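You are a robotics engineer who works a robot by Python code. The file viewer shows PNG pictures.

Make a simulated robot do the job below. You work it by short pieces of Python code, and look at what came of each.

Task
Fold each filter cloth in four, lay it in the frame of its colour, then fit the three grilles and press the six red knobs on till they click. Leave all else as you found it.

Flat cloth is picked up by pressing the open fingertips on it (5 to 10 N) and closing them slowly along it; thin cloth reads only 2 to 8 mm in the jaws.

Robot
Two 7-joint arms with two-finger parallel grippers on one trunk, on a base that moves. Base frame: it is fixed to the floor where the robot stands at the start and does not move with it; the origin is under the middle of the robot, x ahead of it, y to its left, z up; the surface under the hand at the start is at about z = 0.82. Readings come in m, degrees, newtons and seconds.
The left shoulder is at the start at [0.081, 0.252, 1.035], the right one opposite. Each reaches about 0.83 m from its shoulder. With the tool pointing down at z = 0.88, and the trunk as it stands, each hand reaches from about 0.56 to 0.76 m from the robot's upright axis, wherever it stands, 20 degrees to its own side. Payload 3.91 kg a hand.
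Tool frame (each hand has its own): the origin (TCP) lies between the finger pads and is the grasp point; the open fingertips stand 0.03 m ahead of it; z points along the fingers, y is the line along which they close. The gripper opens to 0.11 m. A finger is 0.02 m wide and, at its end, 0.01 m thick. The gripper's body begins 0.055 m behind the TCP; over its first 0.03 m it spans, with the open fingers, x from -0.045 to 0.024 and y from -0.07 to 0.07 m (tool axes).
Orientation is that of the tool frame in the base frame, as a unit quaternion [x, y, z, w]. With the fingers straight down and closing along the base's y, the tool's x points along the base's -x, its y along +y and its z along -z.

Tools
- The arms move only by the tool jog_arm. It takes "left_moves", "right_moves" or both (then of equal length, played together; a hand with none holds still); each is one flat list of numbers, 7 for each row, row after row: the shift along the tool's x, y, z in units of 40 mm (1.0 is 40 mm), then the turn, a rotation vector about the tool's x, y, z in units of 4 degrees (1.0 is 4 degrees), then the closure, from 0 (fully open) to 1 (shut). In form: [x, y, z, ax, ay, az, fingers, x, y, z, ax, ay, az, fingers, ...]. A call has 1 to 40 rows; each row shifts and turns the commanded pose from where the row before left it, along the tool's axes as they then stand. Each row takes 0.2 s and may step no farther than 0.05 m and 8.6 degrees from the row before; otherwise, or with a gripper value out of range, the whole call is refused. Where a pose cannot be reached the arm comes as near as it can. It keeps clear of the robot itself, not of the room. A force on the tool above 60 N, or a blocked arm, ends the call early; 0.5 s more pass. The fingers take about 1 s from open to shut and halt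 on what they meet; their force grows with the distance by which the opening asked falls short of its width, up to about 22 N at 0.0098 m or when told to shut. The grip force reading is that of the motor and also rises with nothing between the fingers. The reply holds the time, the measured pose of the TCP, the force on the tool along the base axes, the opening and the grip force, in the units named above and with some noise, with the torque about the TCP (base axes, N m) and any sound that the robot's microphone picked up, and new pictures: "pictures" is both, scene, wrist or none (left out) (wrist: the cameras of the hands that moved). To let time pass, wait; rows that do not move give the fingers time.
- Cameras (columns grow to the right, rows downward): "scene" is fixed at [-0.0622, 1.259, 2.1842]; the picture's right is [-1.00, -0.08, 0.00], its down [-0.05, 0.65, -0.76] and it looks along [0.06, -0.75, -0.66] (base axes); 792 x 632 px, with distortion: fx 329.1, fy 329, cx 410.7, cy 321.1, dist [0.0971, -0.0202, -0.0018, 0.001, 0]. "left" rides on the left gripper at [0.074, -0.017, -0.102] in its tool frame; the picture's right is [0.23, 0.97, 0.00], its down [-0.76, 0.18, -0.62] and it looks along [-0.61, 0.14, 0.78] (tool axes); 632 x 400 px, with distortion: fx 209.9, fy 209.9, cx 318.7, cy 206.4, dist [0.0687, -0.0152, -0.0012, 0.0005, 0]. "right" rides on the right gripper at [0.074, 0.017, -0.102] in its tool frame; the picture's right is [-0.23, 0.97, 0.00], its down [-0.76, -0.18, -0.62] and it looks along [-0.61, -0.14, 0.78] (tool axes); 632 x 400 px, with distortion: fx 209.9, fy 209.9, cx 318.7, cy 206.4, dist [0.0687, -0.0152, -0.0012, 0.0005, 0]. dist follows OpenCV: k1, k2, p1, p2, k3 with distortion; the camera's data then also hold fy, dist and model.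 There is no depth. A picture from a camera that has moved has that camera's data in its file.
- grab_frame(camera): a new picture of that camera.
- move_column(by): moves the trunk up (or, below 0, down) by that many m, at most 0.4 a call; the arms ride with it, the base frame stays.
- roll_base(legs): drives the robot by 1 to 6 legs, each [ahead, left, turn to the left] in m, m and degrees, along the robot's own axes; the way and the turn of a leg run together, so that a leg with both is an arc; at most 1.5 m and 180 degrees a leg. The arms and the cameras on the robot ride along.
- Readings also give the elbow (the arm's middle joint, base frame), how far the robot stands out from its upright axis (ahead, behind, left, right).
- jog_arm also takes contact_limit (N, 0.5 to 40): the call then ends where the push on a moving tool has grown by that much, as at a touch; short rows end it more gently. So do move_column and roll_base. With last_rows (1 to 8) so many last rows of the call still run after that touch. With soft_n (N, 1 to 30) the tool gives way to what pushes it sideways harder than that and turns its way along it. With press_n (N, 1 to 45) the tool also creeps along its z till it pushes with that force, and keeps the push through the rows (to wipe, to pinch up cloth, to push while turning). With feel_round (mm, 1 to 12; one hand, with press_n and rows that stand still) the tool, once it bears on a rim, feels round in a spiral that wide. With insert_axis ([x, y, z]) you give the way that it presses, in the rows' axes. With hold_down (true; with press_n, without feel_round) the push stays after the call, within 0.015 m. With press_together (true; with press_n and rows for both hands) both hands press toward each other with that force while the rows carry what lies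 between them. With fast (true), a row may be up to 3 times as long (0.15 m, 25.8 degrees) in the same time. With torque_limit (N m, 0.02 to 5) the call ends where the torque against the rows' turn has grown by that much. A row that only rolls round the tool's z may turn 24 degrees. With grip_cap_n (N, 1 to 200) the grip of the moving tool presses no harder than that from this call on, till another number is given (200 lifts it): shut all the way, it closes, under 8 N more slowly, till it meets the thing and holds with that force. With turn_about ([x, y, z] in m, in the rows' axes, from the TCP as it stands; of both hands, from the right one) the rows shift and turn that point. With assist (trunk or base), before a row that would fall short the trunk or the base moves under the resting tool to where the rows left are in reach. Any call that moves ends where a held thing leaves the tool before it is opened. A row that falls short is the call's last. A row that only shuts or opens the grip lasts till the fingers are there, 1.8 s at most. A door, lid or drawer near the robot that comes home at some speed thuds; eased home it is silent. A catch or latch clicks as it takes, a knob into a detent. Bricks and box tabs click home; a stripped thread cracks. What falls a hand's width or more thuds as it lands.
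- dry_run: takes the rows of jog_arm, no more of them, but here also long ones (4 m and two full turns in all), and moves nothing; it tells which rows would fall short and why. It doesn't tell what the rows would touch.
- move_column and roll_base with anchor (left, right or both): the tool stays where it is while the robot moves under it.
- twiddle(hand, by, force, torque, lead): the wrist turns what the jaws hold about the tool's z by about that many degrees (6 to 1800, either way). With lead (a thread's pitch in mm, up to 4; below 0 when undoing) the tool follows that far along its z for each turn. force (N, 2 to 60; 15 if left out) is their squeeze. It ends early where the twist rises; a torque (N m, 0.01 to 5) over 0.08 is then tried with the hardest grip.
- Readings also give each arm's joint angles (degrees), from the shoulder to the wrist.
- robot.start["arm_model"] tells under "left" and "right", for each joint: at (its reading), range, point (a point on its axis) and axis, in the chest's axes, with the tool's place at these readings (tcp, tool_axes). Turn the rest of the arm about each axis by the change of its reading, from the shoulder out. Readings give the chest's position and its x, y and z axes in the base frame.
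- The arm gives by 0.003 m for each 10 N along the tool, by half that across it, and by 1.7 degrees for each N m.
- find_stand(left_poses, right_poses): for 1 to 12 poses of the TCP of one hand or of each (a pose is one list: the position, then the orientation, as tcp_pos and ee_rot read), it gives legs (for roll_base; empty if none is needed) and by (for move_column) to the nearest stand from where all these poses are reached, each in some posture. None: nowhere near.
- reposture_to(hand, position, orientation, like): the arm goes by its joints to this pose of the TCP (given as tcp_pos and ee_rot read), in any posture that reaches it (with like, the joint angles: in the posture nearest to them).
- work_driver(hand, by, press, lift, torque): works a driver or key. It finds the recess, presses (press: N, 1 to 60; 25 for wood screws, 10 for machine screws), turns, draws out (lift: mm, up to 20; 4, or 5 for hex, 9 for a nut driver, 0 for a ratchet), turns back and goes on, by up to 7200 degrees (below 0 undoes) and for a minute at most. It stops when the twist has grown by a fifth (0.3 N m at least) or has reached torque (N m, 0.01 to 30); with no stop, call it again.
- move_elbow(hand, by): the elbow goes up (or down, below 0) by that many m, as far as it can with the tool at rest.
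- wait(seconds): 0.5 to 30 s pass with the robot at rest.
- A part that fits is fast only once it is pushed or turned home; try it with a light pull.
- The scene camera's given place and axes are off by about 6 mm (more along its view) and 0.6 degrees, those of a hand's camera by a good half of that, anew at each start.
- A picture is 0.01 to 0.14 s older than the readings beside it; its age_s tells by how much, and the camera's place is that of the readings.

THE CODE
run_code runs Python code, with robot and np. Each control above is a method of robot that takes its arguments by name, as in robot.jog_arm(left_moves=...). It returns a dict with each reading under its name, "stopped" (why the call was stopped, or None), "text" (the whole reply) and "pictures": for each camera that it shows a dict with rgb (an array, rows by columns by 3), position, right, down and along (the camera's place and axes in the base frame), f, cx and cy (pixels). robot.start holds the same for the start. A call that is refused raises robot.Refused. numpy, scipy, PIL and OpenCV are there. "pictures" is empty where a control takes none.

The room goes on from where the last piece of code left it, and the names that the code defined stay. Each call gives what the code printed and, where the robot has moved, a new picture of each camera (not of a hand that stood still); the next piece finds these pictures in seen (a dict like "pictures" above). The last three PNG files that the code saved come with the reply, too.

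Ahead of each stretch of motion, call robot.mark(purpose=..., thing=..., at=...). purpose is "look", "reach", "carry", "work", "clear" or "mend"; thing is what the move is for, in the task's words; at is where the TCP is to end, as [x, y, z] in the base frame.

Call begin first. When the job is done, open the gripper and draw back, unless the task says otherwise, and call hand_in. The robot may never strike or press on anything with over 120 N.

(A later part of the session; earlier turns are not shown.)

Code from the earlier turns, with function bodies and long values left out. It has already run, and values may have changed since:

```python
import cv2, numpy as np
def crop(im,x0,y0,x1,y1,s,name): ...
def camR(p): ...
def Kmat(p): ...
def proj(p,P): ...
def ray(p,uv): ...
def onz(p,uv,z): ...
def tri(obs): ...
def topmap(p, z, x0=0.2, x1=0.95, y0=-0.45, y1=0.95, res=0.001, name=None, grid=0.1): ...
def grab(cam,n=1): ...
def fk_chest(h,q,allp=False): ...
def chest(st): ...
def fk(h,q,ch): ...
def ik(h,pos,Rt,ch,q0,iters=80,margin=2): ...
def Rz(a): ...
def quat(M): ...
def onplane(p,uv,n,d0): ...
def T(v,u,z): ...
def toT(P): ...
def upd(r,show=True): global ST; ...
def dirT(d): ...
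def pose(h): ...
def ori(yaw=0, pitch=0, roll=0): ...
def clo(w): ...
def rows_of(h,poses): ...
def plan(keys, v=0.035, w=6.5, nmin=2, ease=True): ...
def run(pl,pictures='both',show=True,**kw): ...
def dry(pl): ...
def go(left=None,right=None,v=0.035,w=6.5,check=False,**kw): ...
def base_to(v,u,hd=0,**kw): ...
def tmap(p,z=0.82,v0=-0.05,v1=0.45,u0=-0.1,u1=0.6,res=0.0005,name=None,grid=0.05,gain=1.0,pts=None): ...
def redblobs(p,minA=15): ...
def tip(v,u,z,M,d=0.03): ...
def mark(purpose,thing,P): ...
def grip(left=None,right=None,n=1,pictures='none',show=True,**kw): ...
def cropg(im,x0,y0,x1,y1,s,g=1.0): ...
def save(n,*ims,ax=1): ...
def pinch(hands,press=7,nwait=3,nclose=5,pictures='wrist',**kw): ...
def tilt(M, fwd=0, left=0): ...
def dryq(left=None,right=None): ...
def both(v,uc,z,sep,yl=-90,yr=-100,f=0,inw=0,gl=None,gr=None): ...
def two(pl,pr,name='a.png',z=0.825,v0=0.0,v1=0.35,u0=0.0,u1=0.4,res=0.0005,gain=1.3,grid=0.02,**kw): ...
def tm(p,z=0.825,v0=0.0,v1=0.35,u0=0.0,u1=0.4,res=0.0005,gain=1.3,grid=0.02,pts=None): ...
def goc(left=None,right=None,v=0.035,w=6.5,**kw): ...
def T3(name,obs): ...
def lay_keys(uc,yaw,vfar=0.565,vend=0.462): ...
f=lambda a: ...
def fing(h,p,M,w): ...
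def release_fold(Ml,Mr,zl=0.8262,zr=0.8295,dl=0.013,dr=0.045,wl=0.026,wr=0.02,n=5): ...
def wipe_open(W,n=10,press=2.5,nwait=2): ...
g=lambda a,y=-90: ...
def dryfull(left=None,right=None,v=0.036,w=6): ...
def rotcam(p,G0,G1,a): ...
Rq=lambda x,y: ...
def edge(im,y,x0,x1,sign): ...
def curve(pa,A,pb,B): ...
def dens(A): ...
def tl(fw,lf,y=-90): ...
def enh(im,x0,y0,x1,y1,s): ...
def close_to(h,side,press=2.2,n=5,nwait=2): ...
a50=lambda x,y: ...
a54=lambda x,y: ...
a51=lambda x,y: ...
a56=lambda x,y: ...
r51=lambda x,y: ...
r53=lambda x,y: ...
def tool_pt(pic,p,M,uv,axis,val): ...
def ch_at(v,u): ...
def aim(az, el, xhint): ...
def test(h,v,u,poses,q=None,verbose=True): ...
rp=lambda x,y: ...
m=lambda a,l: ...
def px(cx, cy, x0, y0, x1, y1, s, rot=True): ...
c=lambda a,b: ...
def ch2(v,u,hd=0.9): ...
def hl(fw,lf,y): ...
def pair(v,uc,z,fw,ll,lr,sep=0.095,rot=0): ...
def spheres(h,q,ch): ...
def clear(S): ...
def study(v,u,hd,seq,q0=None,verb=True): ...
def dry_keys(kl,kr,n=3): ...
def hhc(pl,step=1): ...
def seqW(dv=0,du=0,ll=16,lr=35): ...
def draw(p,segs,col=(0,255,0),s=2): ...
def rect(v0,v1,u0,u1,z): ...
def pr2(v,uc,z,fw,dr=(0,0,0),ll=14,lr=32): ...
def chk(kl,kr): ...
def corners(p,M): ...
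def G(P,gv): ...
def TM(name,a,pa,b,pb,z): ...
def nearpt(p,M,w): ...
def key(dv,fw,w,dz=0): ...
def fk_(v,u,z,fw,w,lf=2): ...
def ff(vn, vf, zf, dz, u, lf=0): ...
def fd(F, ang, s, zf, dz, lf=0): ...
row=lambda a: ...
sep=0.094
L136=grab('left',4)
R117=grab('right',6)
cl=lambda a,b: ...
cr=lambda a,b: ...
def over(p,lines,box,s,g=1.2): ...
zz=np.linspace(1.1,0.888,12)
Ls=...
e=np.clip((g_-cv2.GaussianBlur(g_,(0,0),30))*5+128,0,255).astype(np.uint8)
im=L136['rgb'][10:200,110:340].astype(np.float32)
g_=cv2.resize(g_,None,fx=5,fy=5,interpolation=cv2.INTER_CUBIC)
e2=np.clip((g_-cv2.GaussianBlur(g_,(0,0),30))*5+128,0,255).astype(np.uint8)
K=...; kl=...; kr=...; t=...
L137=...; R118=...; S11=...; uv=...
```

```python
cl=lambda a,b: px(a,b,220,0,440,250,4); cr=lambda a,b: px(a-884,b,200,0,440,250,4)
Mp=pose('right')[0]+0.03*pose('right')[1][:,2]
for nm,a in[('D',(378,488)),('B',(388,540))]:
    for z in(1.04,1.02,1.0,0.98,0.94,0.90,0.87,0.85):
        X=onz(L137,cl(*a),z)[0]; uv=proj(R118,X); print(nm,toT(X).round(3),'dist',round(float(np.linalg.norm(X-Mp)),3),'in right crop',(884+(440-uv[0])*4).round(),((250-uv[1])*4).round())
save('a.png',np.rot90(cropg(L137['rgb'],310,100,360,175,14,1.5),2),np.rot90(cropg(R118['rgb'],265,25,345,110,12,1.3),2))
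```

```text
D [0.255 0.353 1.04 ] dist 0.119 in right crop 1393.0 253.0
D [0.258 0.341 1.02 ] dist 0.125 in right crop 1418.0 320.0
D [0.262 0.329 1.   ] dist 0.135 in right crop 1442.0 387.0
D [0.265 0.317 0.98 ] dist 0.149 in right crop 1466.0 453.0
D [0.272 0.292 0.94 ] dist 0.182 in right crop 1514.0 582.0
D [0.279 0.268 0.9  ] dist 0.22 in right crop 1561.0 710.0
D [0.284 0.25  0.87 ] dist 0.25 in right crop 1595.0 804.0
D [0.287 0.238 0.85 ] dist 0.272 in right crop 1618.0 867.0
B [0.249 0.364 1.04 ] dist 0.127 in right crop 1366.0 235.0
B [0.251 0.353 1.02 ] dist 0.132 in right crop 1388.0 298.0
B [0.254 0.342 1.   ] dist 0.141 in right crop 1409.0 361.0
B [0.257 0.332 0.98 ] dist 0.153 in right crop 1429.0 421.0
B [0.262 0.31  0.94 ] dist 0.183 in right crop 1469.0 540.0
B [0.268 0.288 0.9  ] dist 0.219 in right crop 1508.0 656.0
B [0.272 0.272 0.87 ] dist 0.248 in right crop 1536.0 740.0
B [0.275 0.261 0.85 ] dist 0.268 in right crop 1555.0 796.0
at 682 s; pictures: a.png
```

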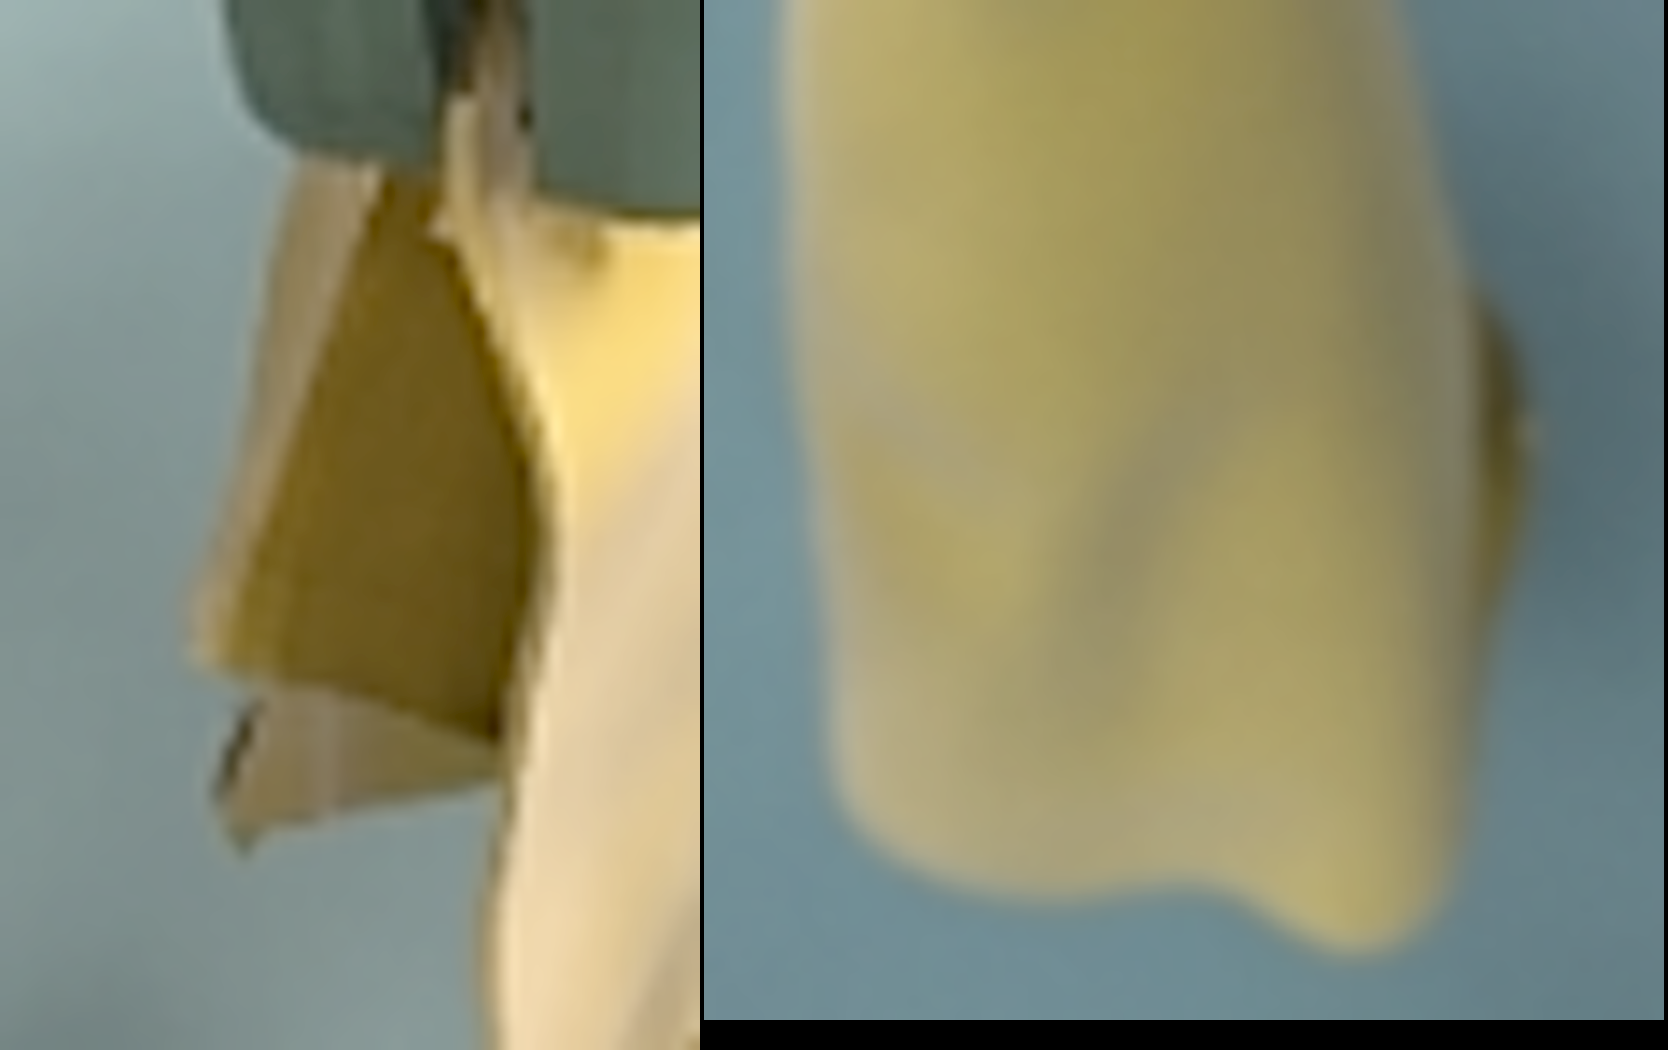

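```python
A1=hl(0,-38,-90); A2=hl(0,-62,-90)
kl=[(tip(0.226,0.353,1.088,A1),A1),(tip(0.218,0.338,1.063,A2),A2)]
print([round(float(np.linalg.norm(k[0]+0.03*k[1][:,2]-Mp)),3) for k in kl],chk(kl,[(None,)]*2),dryfull(left=kl))
mark('mend','yellow filter cloth, slipped lower layer',kl[-1][0])
r=goc(left=kl,v=0.015,w=5.5)
upd(robot.wait(seconds=0.6),False)
L138=grab('left',3);R119=grab('right',5); S11=grab('scene',5)
save('a.png',np.rot90(cropg(L138['rgb'],240,0,460,250,4,1.4),2),np.rot90(cropg(R119['rgb'],220,0,420,250,4,1.1),2))
save('c.png',cropg(S11['rgb'],int(307)-40,int(334)-45,int(307)+40,int(334)+45,9,1.0))
```

```text
[0.095, 0.093] ((0.079, 'shelf9'), (0.086, 'shelf10'), 0.064) (10, 'every row is in reach')
t 684.1 stopped: None
  left vuz [0.218  0.3643 1.0773] zdir [-0.   -0.88 -0.47] F [-0.2, -2.0, -0.3] open 0.0031 gf 6.5 q [118  36 -58 100 118 -63 -28]
  right vuz [0.2359 0.2554 1.1438] zdir [-0.05  0.26 -0.96] F [0.1, 1.2, -0.5] open 0.0031 gf 5.1 q [150  19 -78  69 -62 106 152]
  | left joints allow a turn about the tool's z of: [150.0, -230.0]
at 686 s; pictures: scene, left, a.png, c.png
```

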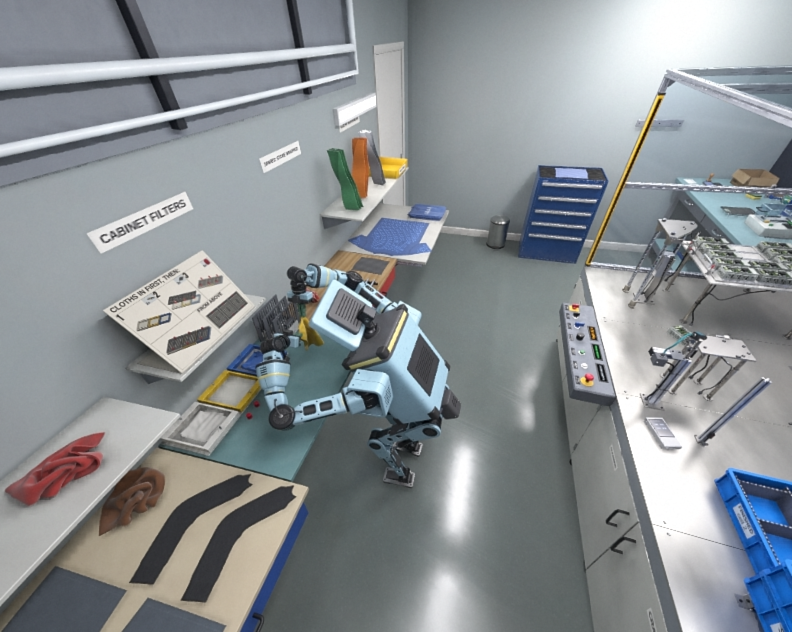

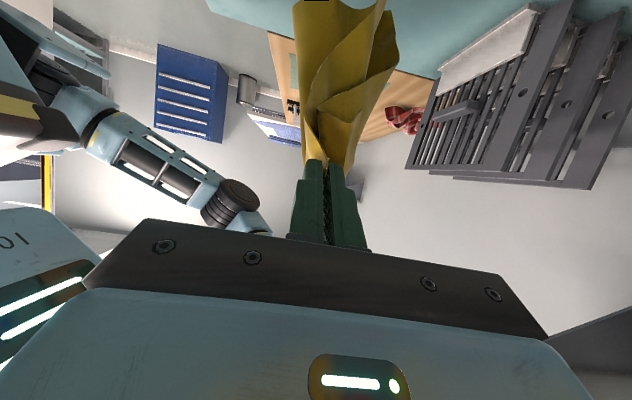

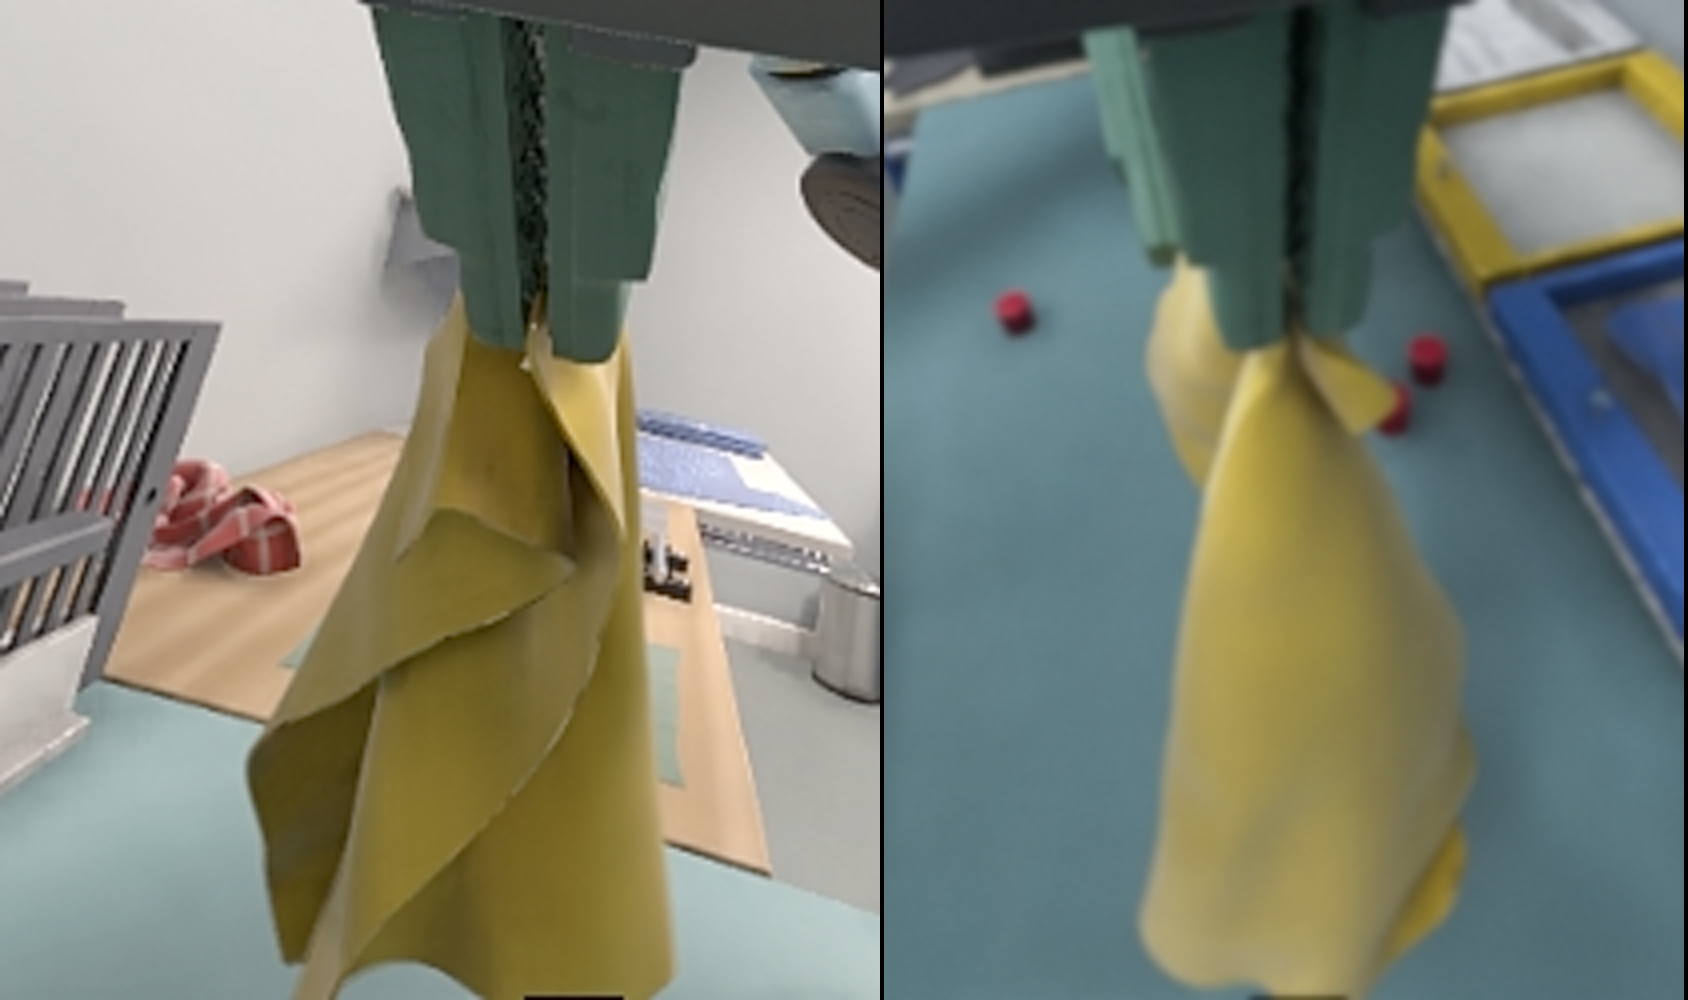

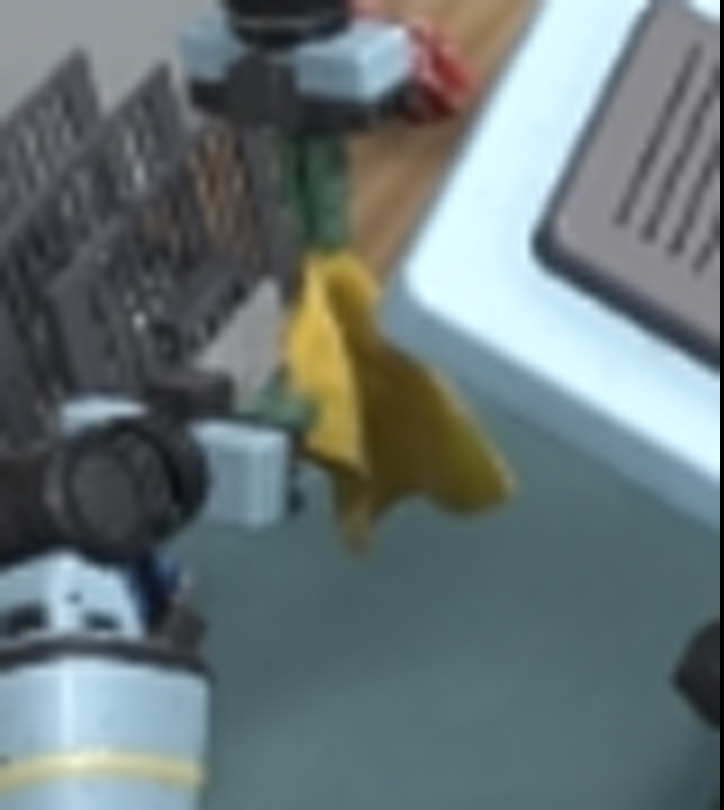

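```python
c8=lambda a,b: px(a,b,240,0,460,250,4)
for nm,b in[('kink a',(400,557)),('kink b',(440,510)),('far lobe',(250,762)),('D',(575,568))]:
    X=T3(nm,[(L137,cl(378,488)),(L138,c8(*b))]); print('   from M',np.linalg.norm(X-Mp).round(3))
o=L138['position']
for nm,b in[('D',(575,568)),('kinkb',(440,510)),('kinka',(400,557))]:
  for u in(0.34,0.325,0.31,0.295,0.28):
    X1=onz(L138,c8(*b),1.0)[0]; d=X1-o; s=(u-toT(o)[1])/dirT(d)[1]; X=o+s*d; print(nm,toT(X).round(3),np.linalg.norm(X-Mp).round(3))
print(toT(o))
save('a.png',np.rot90(cropg(L138['rgb'],295,60,405,185,9,1.7),2))
```

```text
kink a [0.2487 0.3343 1.0129] [[np.float64(-10.1), np.float64(-0.8)], [np.float64(15.4), np.float64(3.4)]]
   from M 0.126
kink b [0.2445 0.3412 1.0239] [[np.float64(-12.9), np.float64(-1.6)], [np.float64(18.9), np.float64(4.9)]]
   from M 0.121
far lobe [0.2665 0.3047 0.9617] [[np.float64(-1.4), np.float64(0.1)], [np.float64(2.5), np.float64(0.1)]]
   from M 0.162
D [0.2316 0.3474 1.0262] [[np.float64(-23.8), np.float64(-9.3)], [np.float64(36.2), np.float64(16.9)]]
   from M 0.123
D [0.207 0.34  1.02 ] 0.126
D [0.208 0.325 1.016] 0.12
D [0.208 0.31  1.012] 0.116
D [0.209 0.295 1.008] 0.115
D [0.209 0.28  1.004] 0.115
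kinkb [0.231 0.34  1.023] 0.12
kinkb [0.234 0.325 1.02 ] 0.114
kinkb [0.237 0.31  1.016] 0.11
kinkb [0.24  0.295 1.013] 0.107
kinkb [0.243 0.28  1.009] 0.108
kinka [0.236 0.34  1.015] 0.127
kinka [0.24  0.325 1.01 ] 0.122
kinka [0.243 0.31  1.006] 0.119
kinka [0.247 0.295 1.002] 0.119
kinka [0.25  0.28  0.997] 0.12
[0.2013 0.4895 1.0588]
at 686 s; pictures: a.png
```

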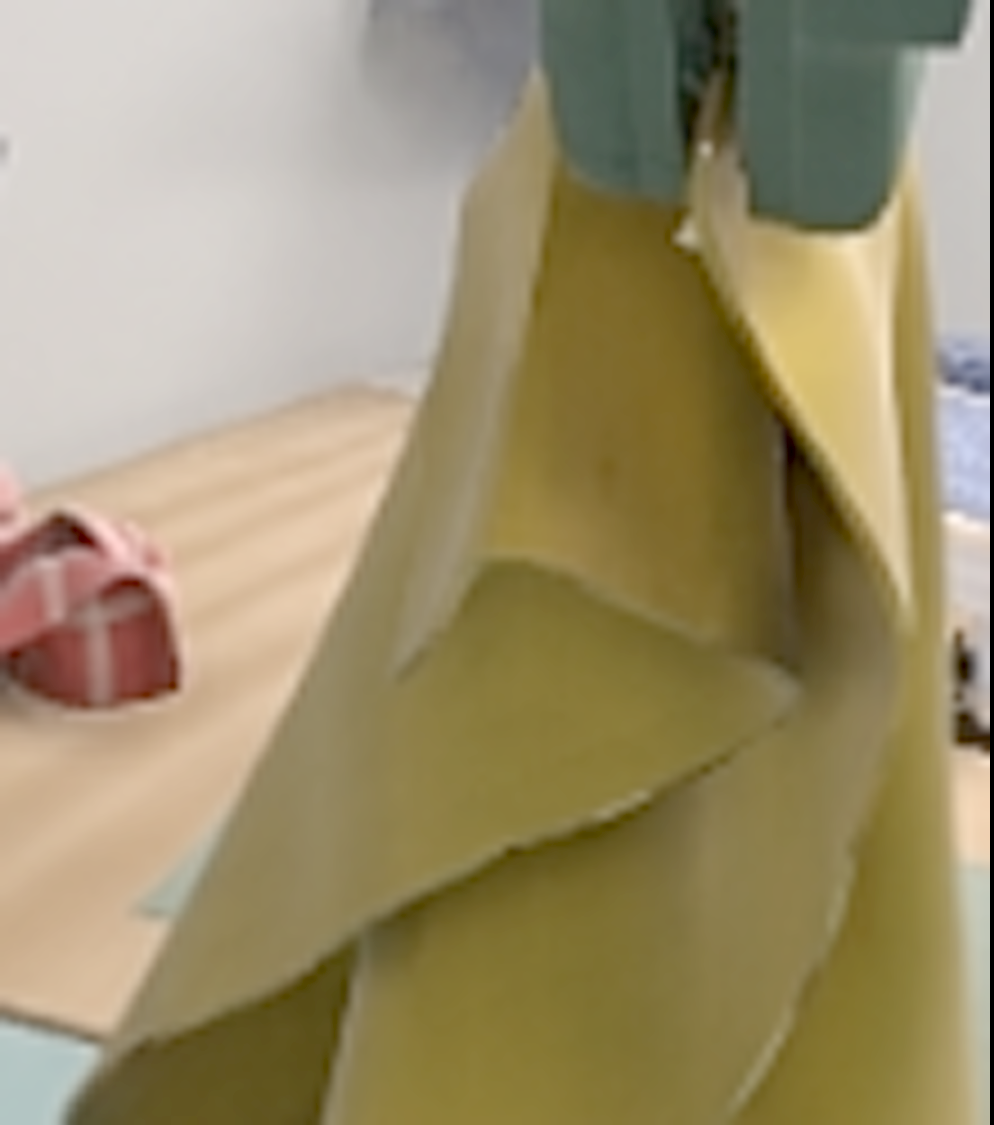

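```python
A1=Rz(18)@hl(0,-68,-90); A2=Rz(36)@hl(0,-74,-90)
kl=[(tip(0.204,0.318,1.052,A1),A1),(tip(0.195,0.292,1.039,A2),A2)]
print([round(float(np.linalg.norm(k[0]+0.03*k[1][:,2]-Mp)),3) for k in kl],chk(kl,[(None,)]*2),dryfull(left=kl))
mark('mend','yellow filter cloth, slipped lower layer',kl[-1][0])
r=goc(left=kl,v=0.012,w=5.5)
upd(robot.wait(seconds=0.5),False)
L139=grab('left',3);R120=grab('right',5); S11=grab('scene',5)
save('a.png',np.rot90(cropg(L139['rgb'],250,30,430,230,5,1.5),2),np.rot90(cropg(R120['rgb'],250,0,420,220,4.5,1.1),2))
save('c.png',cropg(S11['rgb'],int(307)-40,int(334)-45,int(307)+40,int(334)+45,9,1.0))
```

```text
[0.089, 0.091] ((0.124, 'bench6'), (0.086, 'shelf10'), 0.129) (8, 'every row is in reach')
t 688.2 stopped: None
  left vuz [0.178  0.3149 1.0476] zdir [ 0.57 -0.78 -0.27] F [0.8, -1.2, 0.1] open 0.0031 gf 6.4 q [115  37 -66 132  45 -53  51]
  right vuz [0.2359 0.2551 1.1434] zdir [-0.05  0.26 -0.96] F [-0.3, 0.3, -0.8] open 0.0031 gf 6.0 q [150  19 -78  69 -62 106 152]
  | left joints allow a turn about the tool's z of: [290.0, -180.0]
at 690 s; pictures: scene, left, a.png, c.png
```

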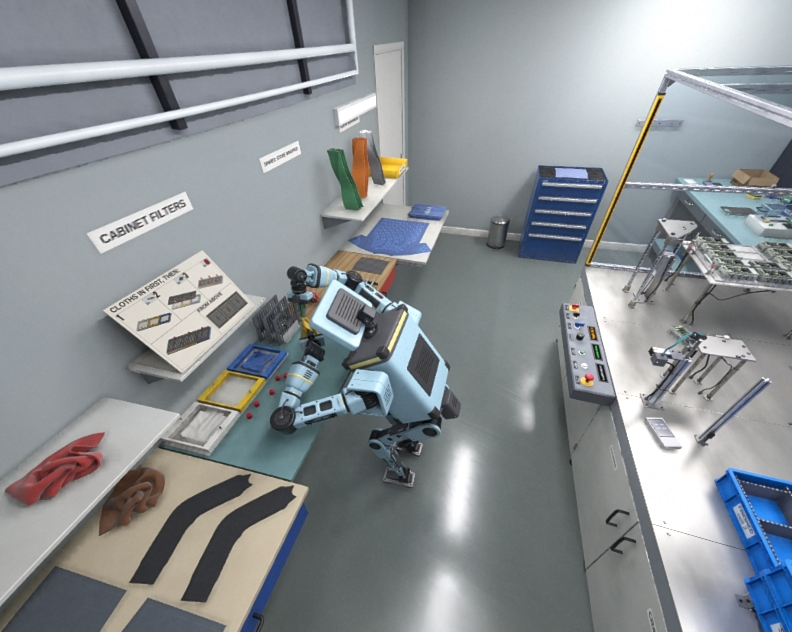

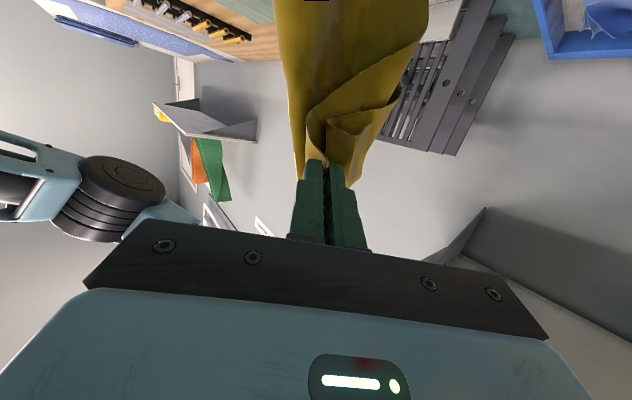

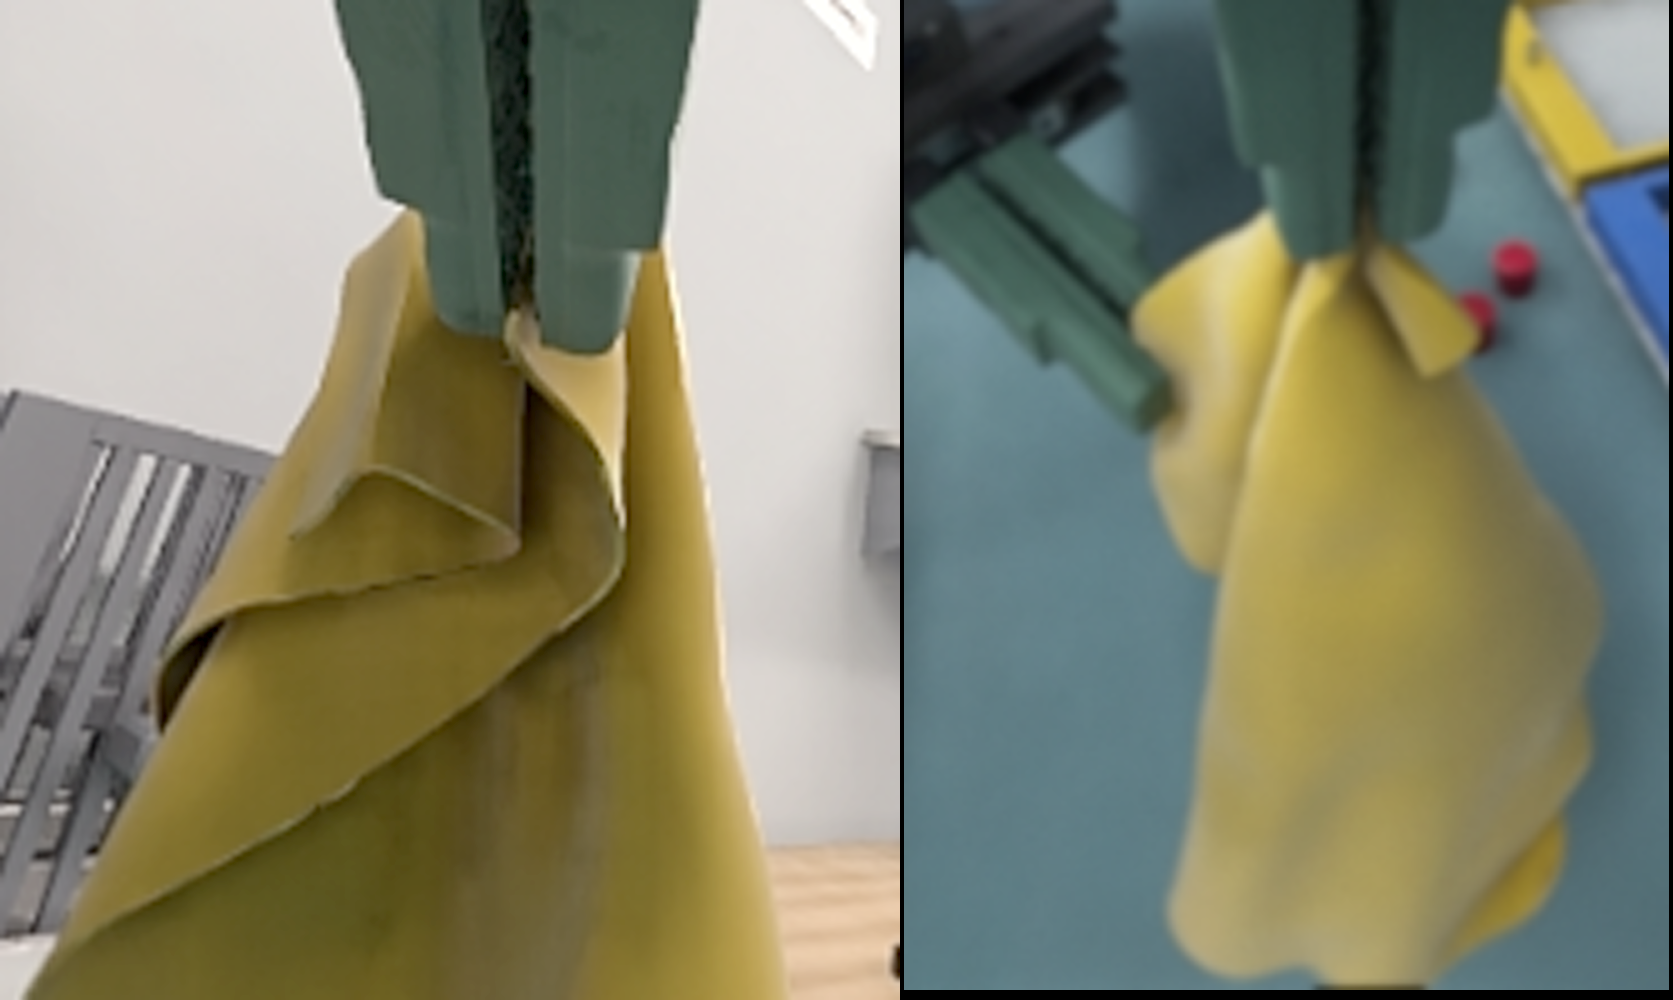

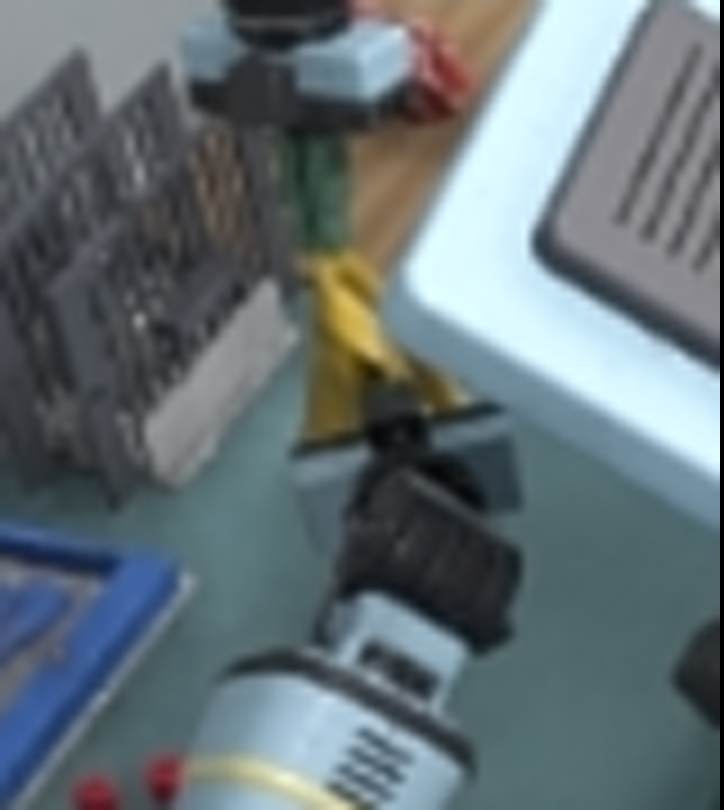

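```python
c9=lambda a,b: px(a,b,250,30,430,230,5)
for nm,a,b in[('D',(400,557),(293,538)),('kink',(440,510),(375,470)),('fold',(575,568),(515,548)),('lobe',(250,762),(160,700))]:
    X=T3(nm,[(L138,c8(*a)),(L139,c9(*b))]); print('   from M',np.linalg.norm(X-Mp).round(3),'in right',proj(R120,X).round(0))
print(toT(Mp))
```

```text
D [0.25   0.2809 0.9968] [[np.float64(0.4), np.float64(-0.8)], [np.float64(-0.6), np.float64(0.8)]]
   from M 0.121 in right [298. 116.]
kink [0.2442 0.2733 1.0085] [[np.float64(-0.4), np.float64(0.8)], [np.float64(0.6), np.float64(-0.8)]]
   from M 0.108 in right [301. 114.]
fold [0.2095 0.2719 1.0023] [[np.float64(-0.0), np.float64(0.1)], [np.float64(0.1), np.float64(-0.1)]]
   from M 0.116 in right [333. 100.]
lobe [0.2672 0.2893 0.9624] [[np.float64(-5.6), np.float64(10.1)], [np.float64(8.1), np.float64(-8.6)]]
   from M 0.158 in right [285. 111.]
[0.2346 0.2629 1.1152]
at 690 s; pictures: none, as the robot has not moved
```

```python
A1=Rz(16)@hl(0,-55,-90); A2=hl(3,-26,-90); A3=hl(10,-18,-90)
kl=[(tip(0.213,0.335,1.068,A1),A1),(tip(0.232,0.353,1.112,A2),A2),(tip(0.232,0.354,1.122,A2),A2),(tip(0.226,0.36,1.16,A3),A3),(tip(0.22,0.36,1.185,A3),A3)]
pr0,Mr0=pose('right'); B1=hl(0,32,90); B2=hl(0,62,90)
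kr=[(None,),(None,),(pr0+[0,0,0.004],Mr0,clo(0.03)),(tip(0.225,0.185,1.095,B1),B1,clo(0.04)),(tip(0.21,0.17,0.99,B2),B2,clo(0.05))]
print([round(float(np.linalg.norm(k[0]+0.03*k[1][:,2]-Mp)),3) for k in kl],chk(kl,kr),dryfull(left=kl,right=kr,v=0.025))
```

```text
[0.089, 0.09, 0.091, 0.107, 0.121] ((0.091, 'shelf9'), (0.086, 'shelf10'), 0.076) (21, 'every row is in reach')
at 690 s; pictures: scene
```

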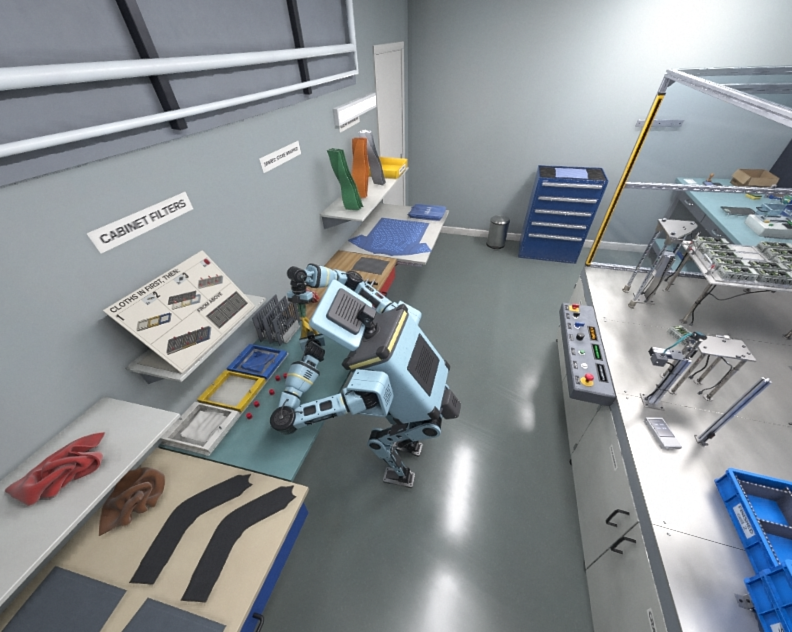

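```python
A1=Rz(16)@hl(0,-55,-90); A2=hl(3,-26,-90); A3=hl(8,-18,-90)
kl=[(tip(0.213,0.335,1.078,A1),A1),(tip(0.23,0.352,1.14,A2),A2),(tip(0.226,0.351,1.182,A3),A3),(tip(0.226,0.351,1.185,A3),A3),(tip(0.22,0.355,1.187,A3),A3),(None,)]
B1=hl(0,34,90); B2=hl(0,62,90); B0=hl(2,18,90)
kr=[(pr0+[0,0,0.01],Mr0),(pr0+[0,0,0.03],Mr0),(tip(0.235,0.265,1.16,B0),B0,1.0),(tip(0.235,0.264,1.163,B0),B0,clo(0.03)),(tip(0.225,0.185,1.12,B1),B1,clo(0.04)),(tip(0.21,0.165,0.995,B2),B2,clo(0.05))]
print([round(float(np.linalg.norm(a[0]+0.03*a[1][:,2]-b[0]-0.03*b[1][:,2])),3) for a,b in zip(kl[:4],kr[:4])],chk(kl,kr),dryfull(left=kl,right=kr,v=0.025))
mark('mend','yellow filter cloth, let it fall open again',kl[-2][0])
r=goc(left=kl,right=kr,v=[0.02,0.022,0.02,0.0015,0.03,0.035],w=6.5)
upd(robot.wait(seconds=2.0),False)
L140=grab('left',3); R121=grab('right',4); S6=grab('scene',4)
save('a.png',cropg(L140['rgb'],260,60,400,200,7,1.1),np.rot90(cropg(R121['rgb'],250,70,390,245,6,1.3),2))
uv=proj(S6,T(0.22,0.35,1.0))
save('b.png',cropg(S6['rgb'],int(uv[0])-40,int(uv[1])-50,int(uv[0])+40,int(uv[1])+50,9,1.0))
```

```text
[0.088, 0.089, 0.089, 0.09] ((0.093, 'shelf9'), (0.086, 'shelf10'), 0.063) (24, 'every row is in reach')
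t 694.5 stopped: None
  left vuz [0.2166 0.3639 1.2145] zdir [ 0.13 -0.31 -0.94] F [-0.2, -0.6, -1.1] open 0.0031 gf 6.7 q [ 156   14  -72   67  113 -105  -27]
  right vuz [0.211  0.1382 1.009 ] zdir [ 0.    0.88 -0.47] F [0.4, 0.1, 0.1] open 0.0496 gf 0.0 q [111  61 -61 104 -46  65 129]
  | left joints allow a turn about the tool's z of: [140.0, -200.0]
  | right joints allow a turn about the tool's z of: [50.0, -320.0]
at 697 s; pictures: scene, right, left, a.png, b.png
```

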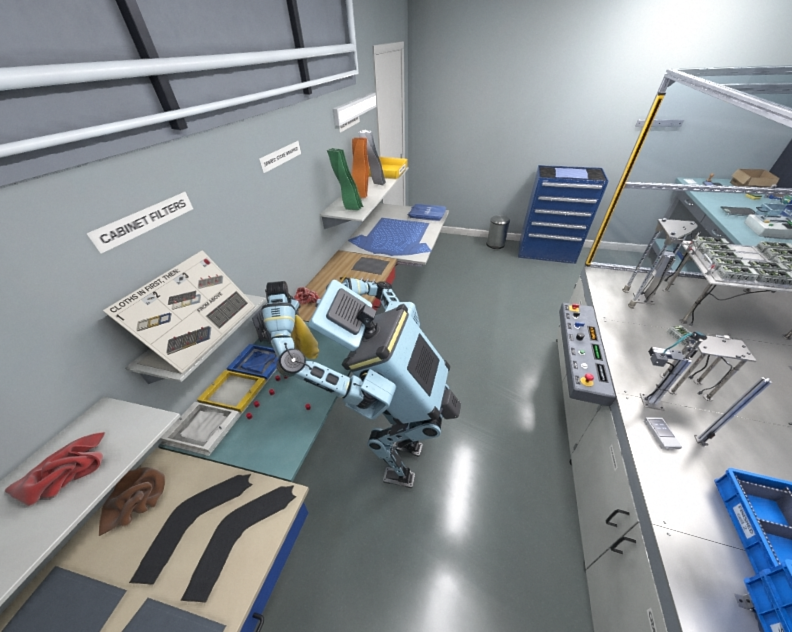

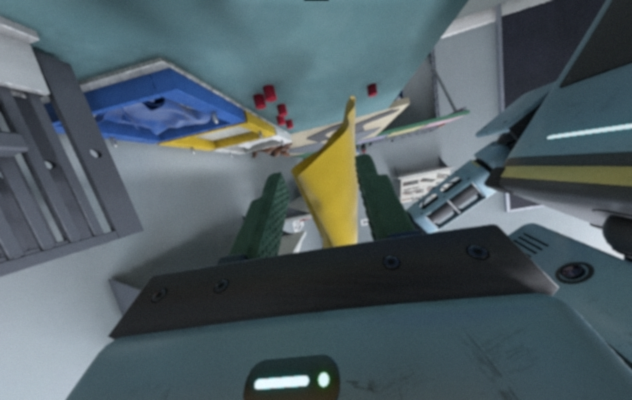

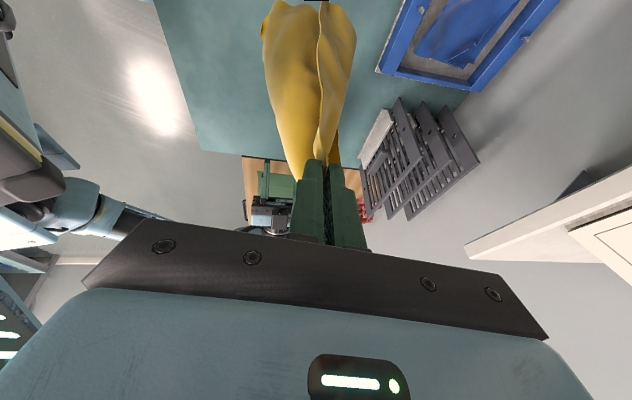

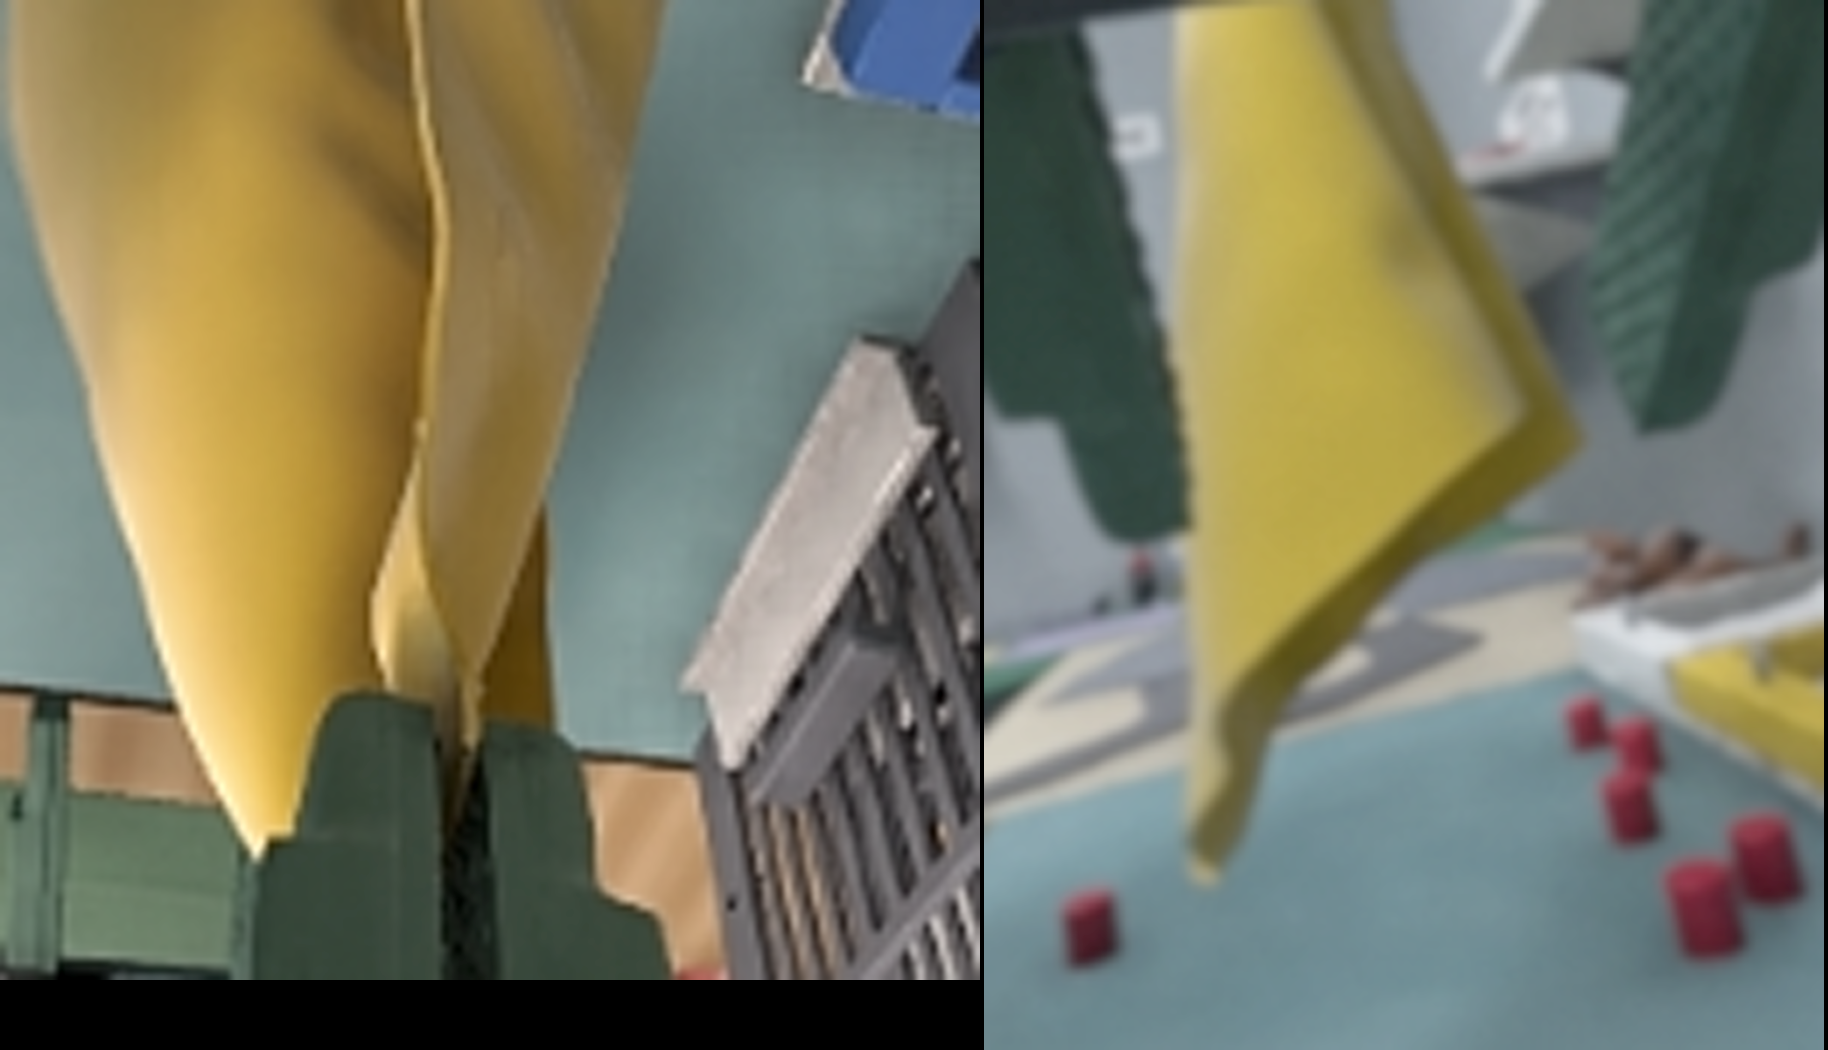

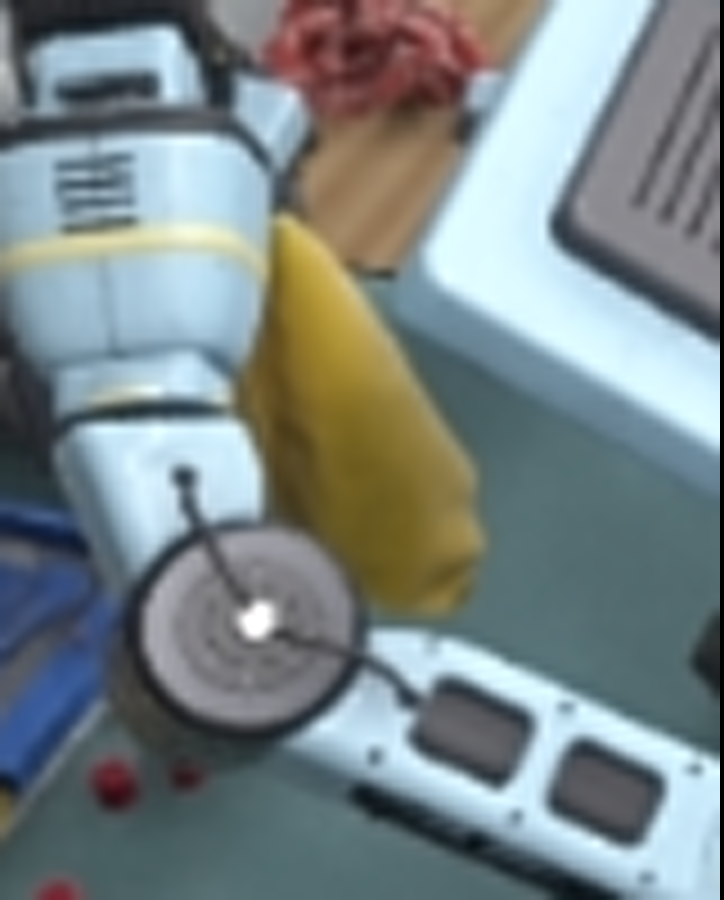

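```python
cr=lambda a,b: px(a-984,b,250,70,390,245,6)
o=R121['position']; Mp=pose('left')[0]+0.03*pose('left')[1][:,2]
for u in(0.31,0.33,0.35,0.37):
    X1=onz(R121,cr(1525,410),0.9)[0]; d=X1-o; s=(u-toT(o)[1])/dirT(d)[1]; X=o+s*d; print(toT(X).round(3),np.linalg.norm(X-Mp).round(3))
A1=tilt(ori(-132),2,-16); A2=tilt(ori(-175),-5,-12); Mr=hl(0,76,90)
kl=[(tip(0.215,0.355,1.187,A1),A1),(tip(0.21,0.355,1.187,A2),A2)]
kr=[(tip(0.21,0.185,0.985,hl(0,70,90)),hl(0,70,90),clo(0.042)),(tip(0.21,0.205,0.98,Mr),Mr,clo(0.034))]
print(chk(kl,kr),dryfull(left=kl,right=kr,v=0.02))
mark('mend','yellow filter cloth, second corner',tip(0.21,0.31,0.965,Mr))
r=goc(left=kl,right=kr,v=0.02,w=6)
upd(robot.wait(seconds=2.0),False)
L141=grab('left',3); R122=grab('right',5)
save('a.png',cropg(L141['rgb'],230,0,420,190,5,1.1),np.rot90(cropg(R122['rgb'],250,70,390,245,6,1.3),2))
```

```text
[0.256 0.31  0.994] 0.2
[0.26  0.33  0.995] 0.197
[0.264 0.35  0.995] 0.196
[0.268 0.37  0.995] 0.198
((0.067, 'shelf11'), (0.084, 'bench6'), 0.298) (16, 'every row is in reach')
t 701.3 stopped: None
  left vuz [0.212  0.3612 1.2163] zdir [-0.08 -0.21 -0.97] F [-0.2, -0.5, -1.0] open 0.0031 gf 6.5 q [ 158    7  -77   51  122 -115 -116]
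  right vuz [0.2093 0.1763 0.9874] zdir [-0.01  0.97 -0.25] F [0.6, 0.1, 0.5] open 0.0343 gf 0.1 q [101  59 -60 107 -38  53 119]
  | left joints allow a turn about the tool's z of: [50.0, -290.0]
  | right joints allow a turn about the tool's z of: [100.0, -310.0]
at 703 s; pictures: scene, right, left, a.png
```

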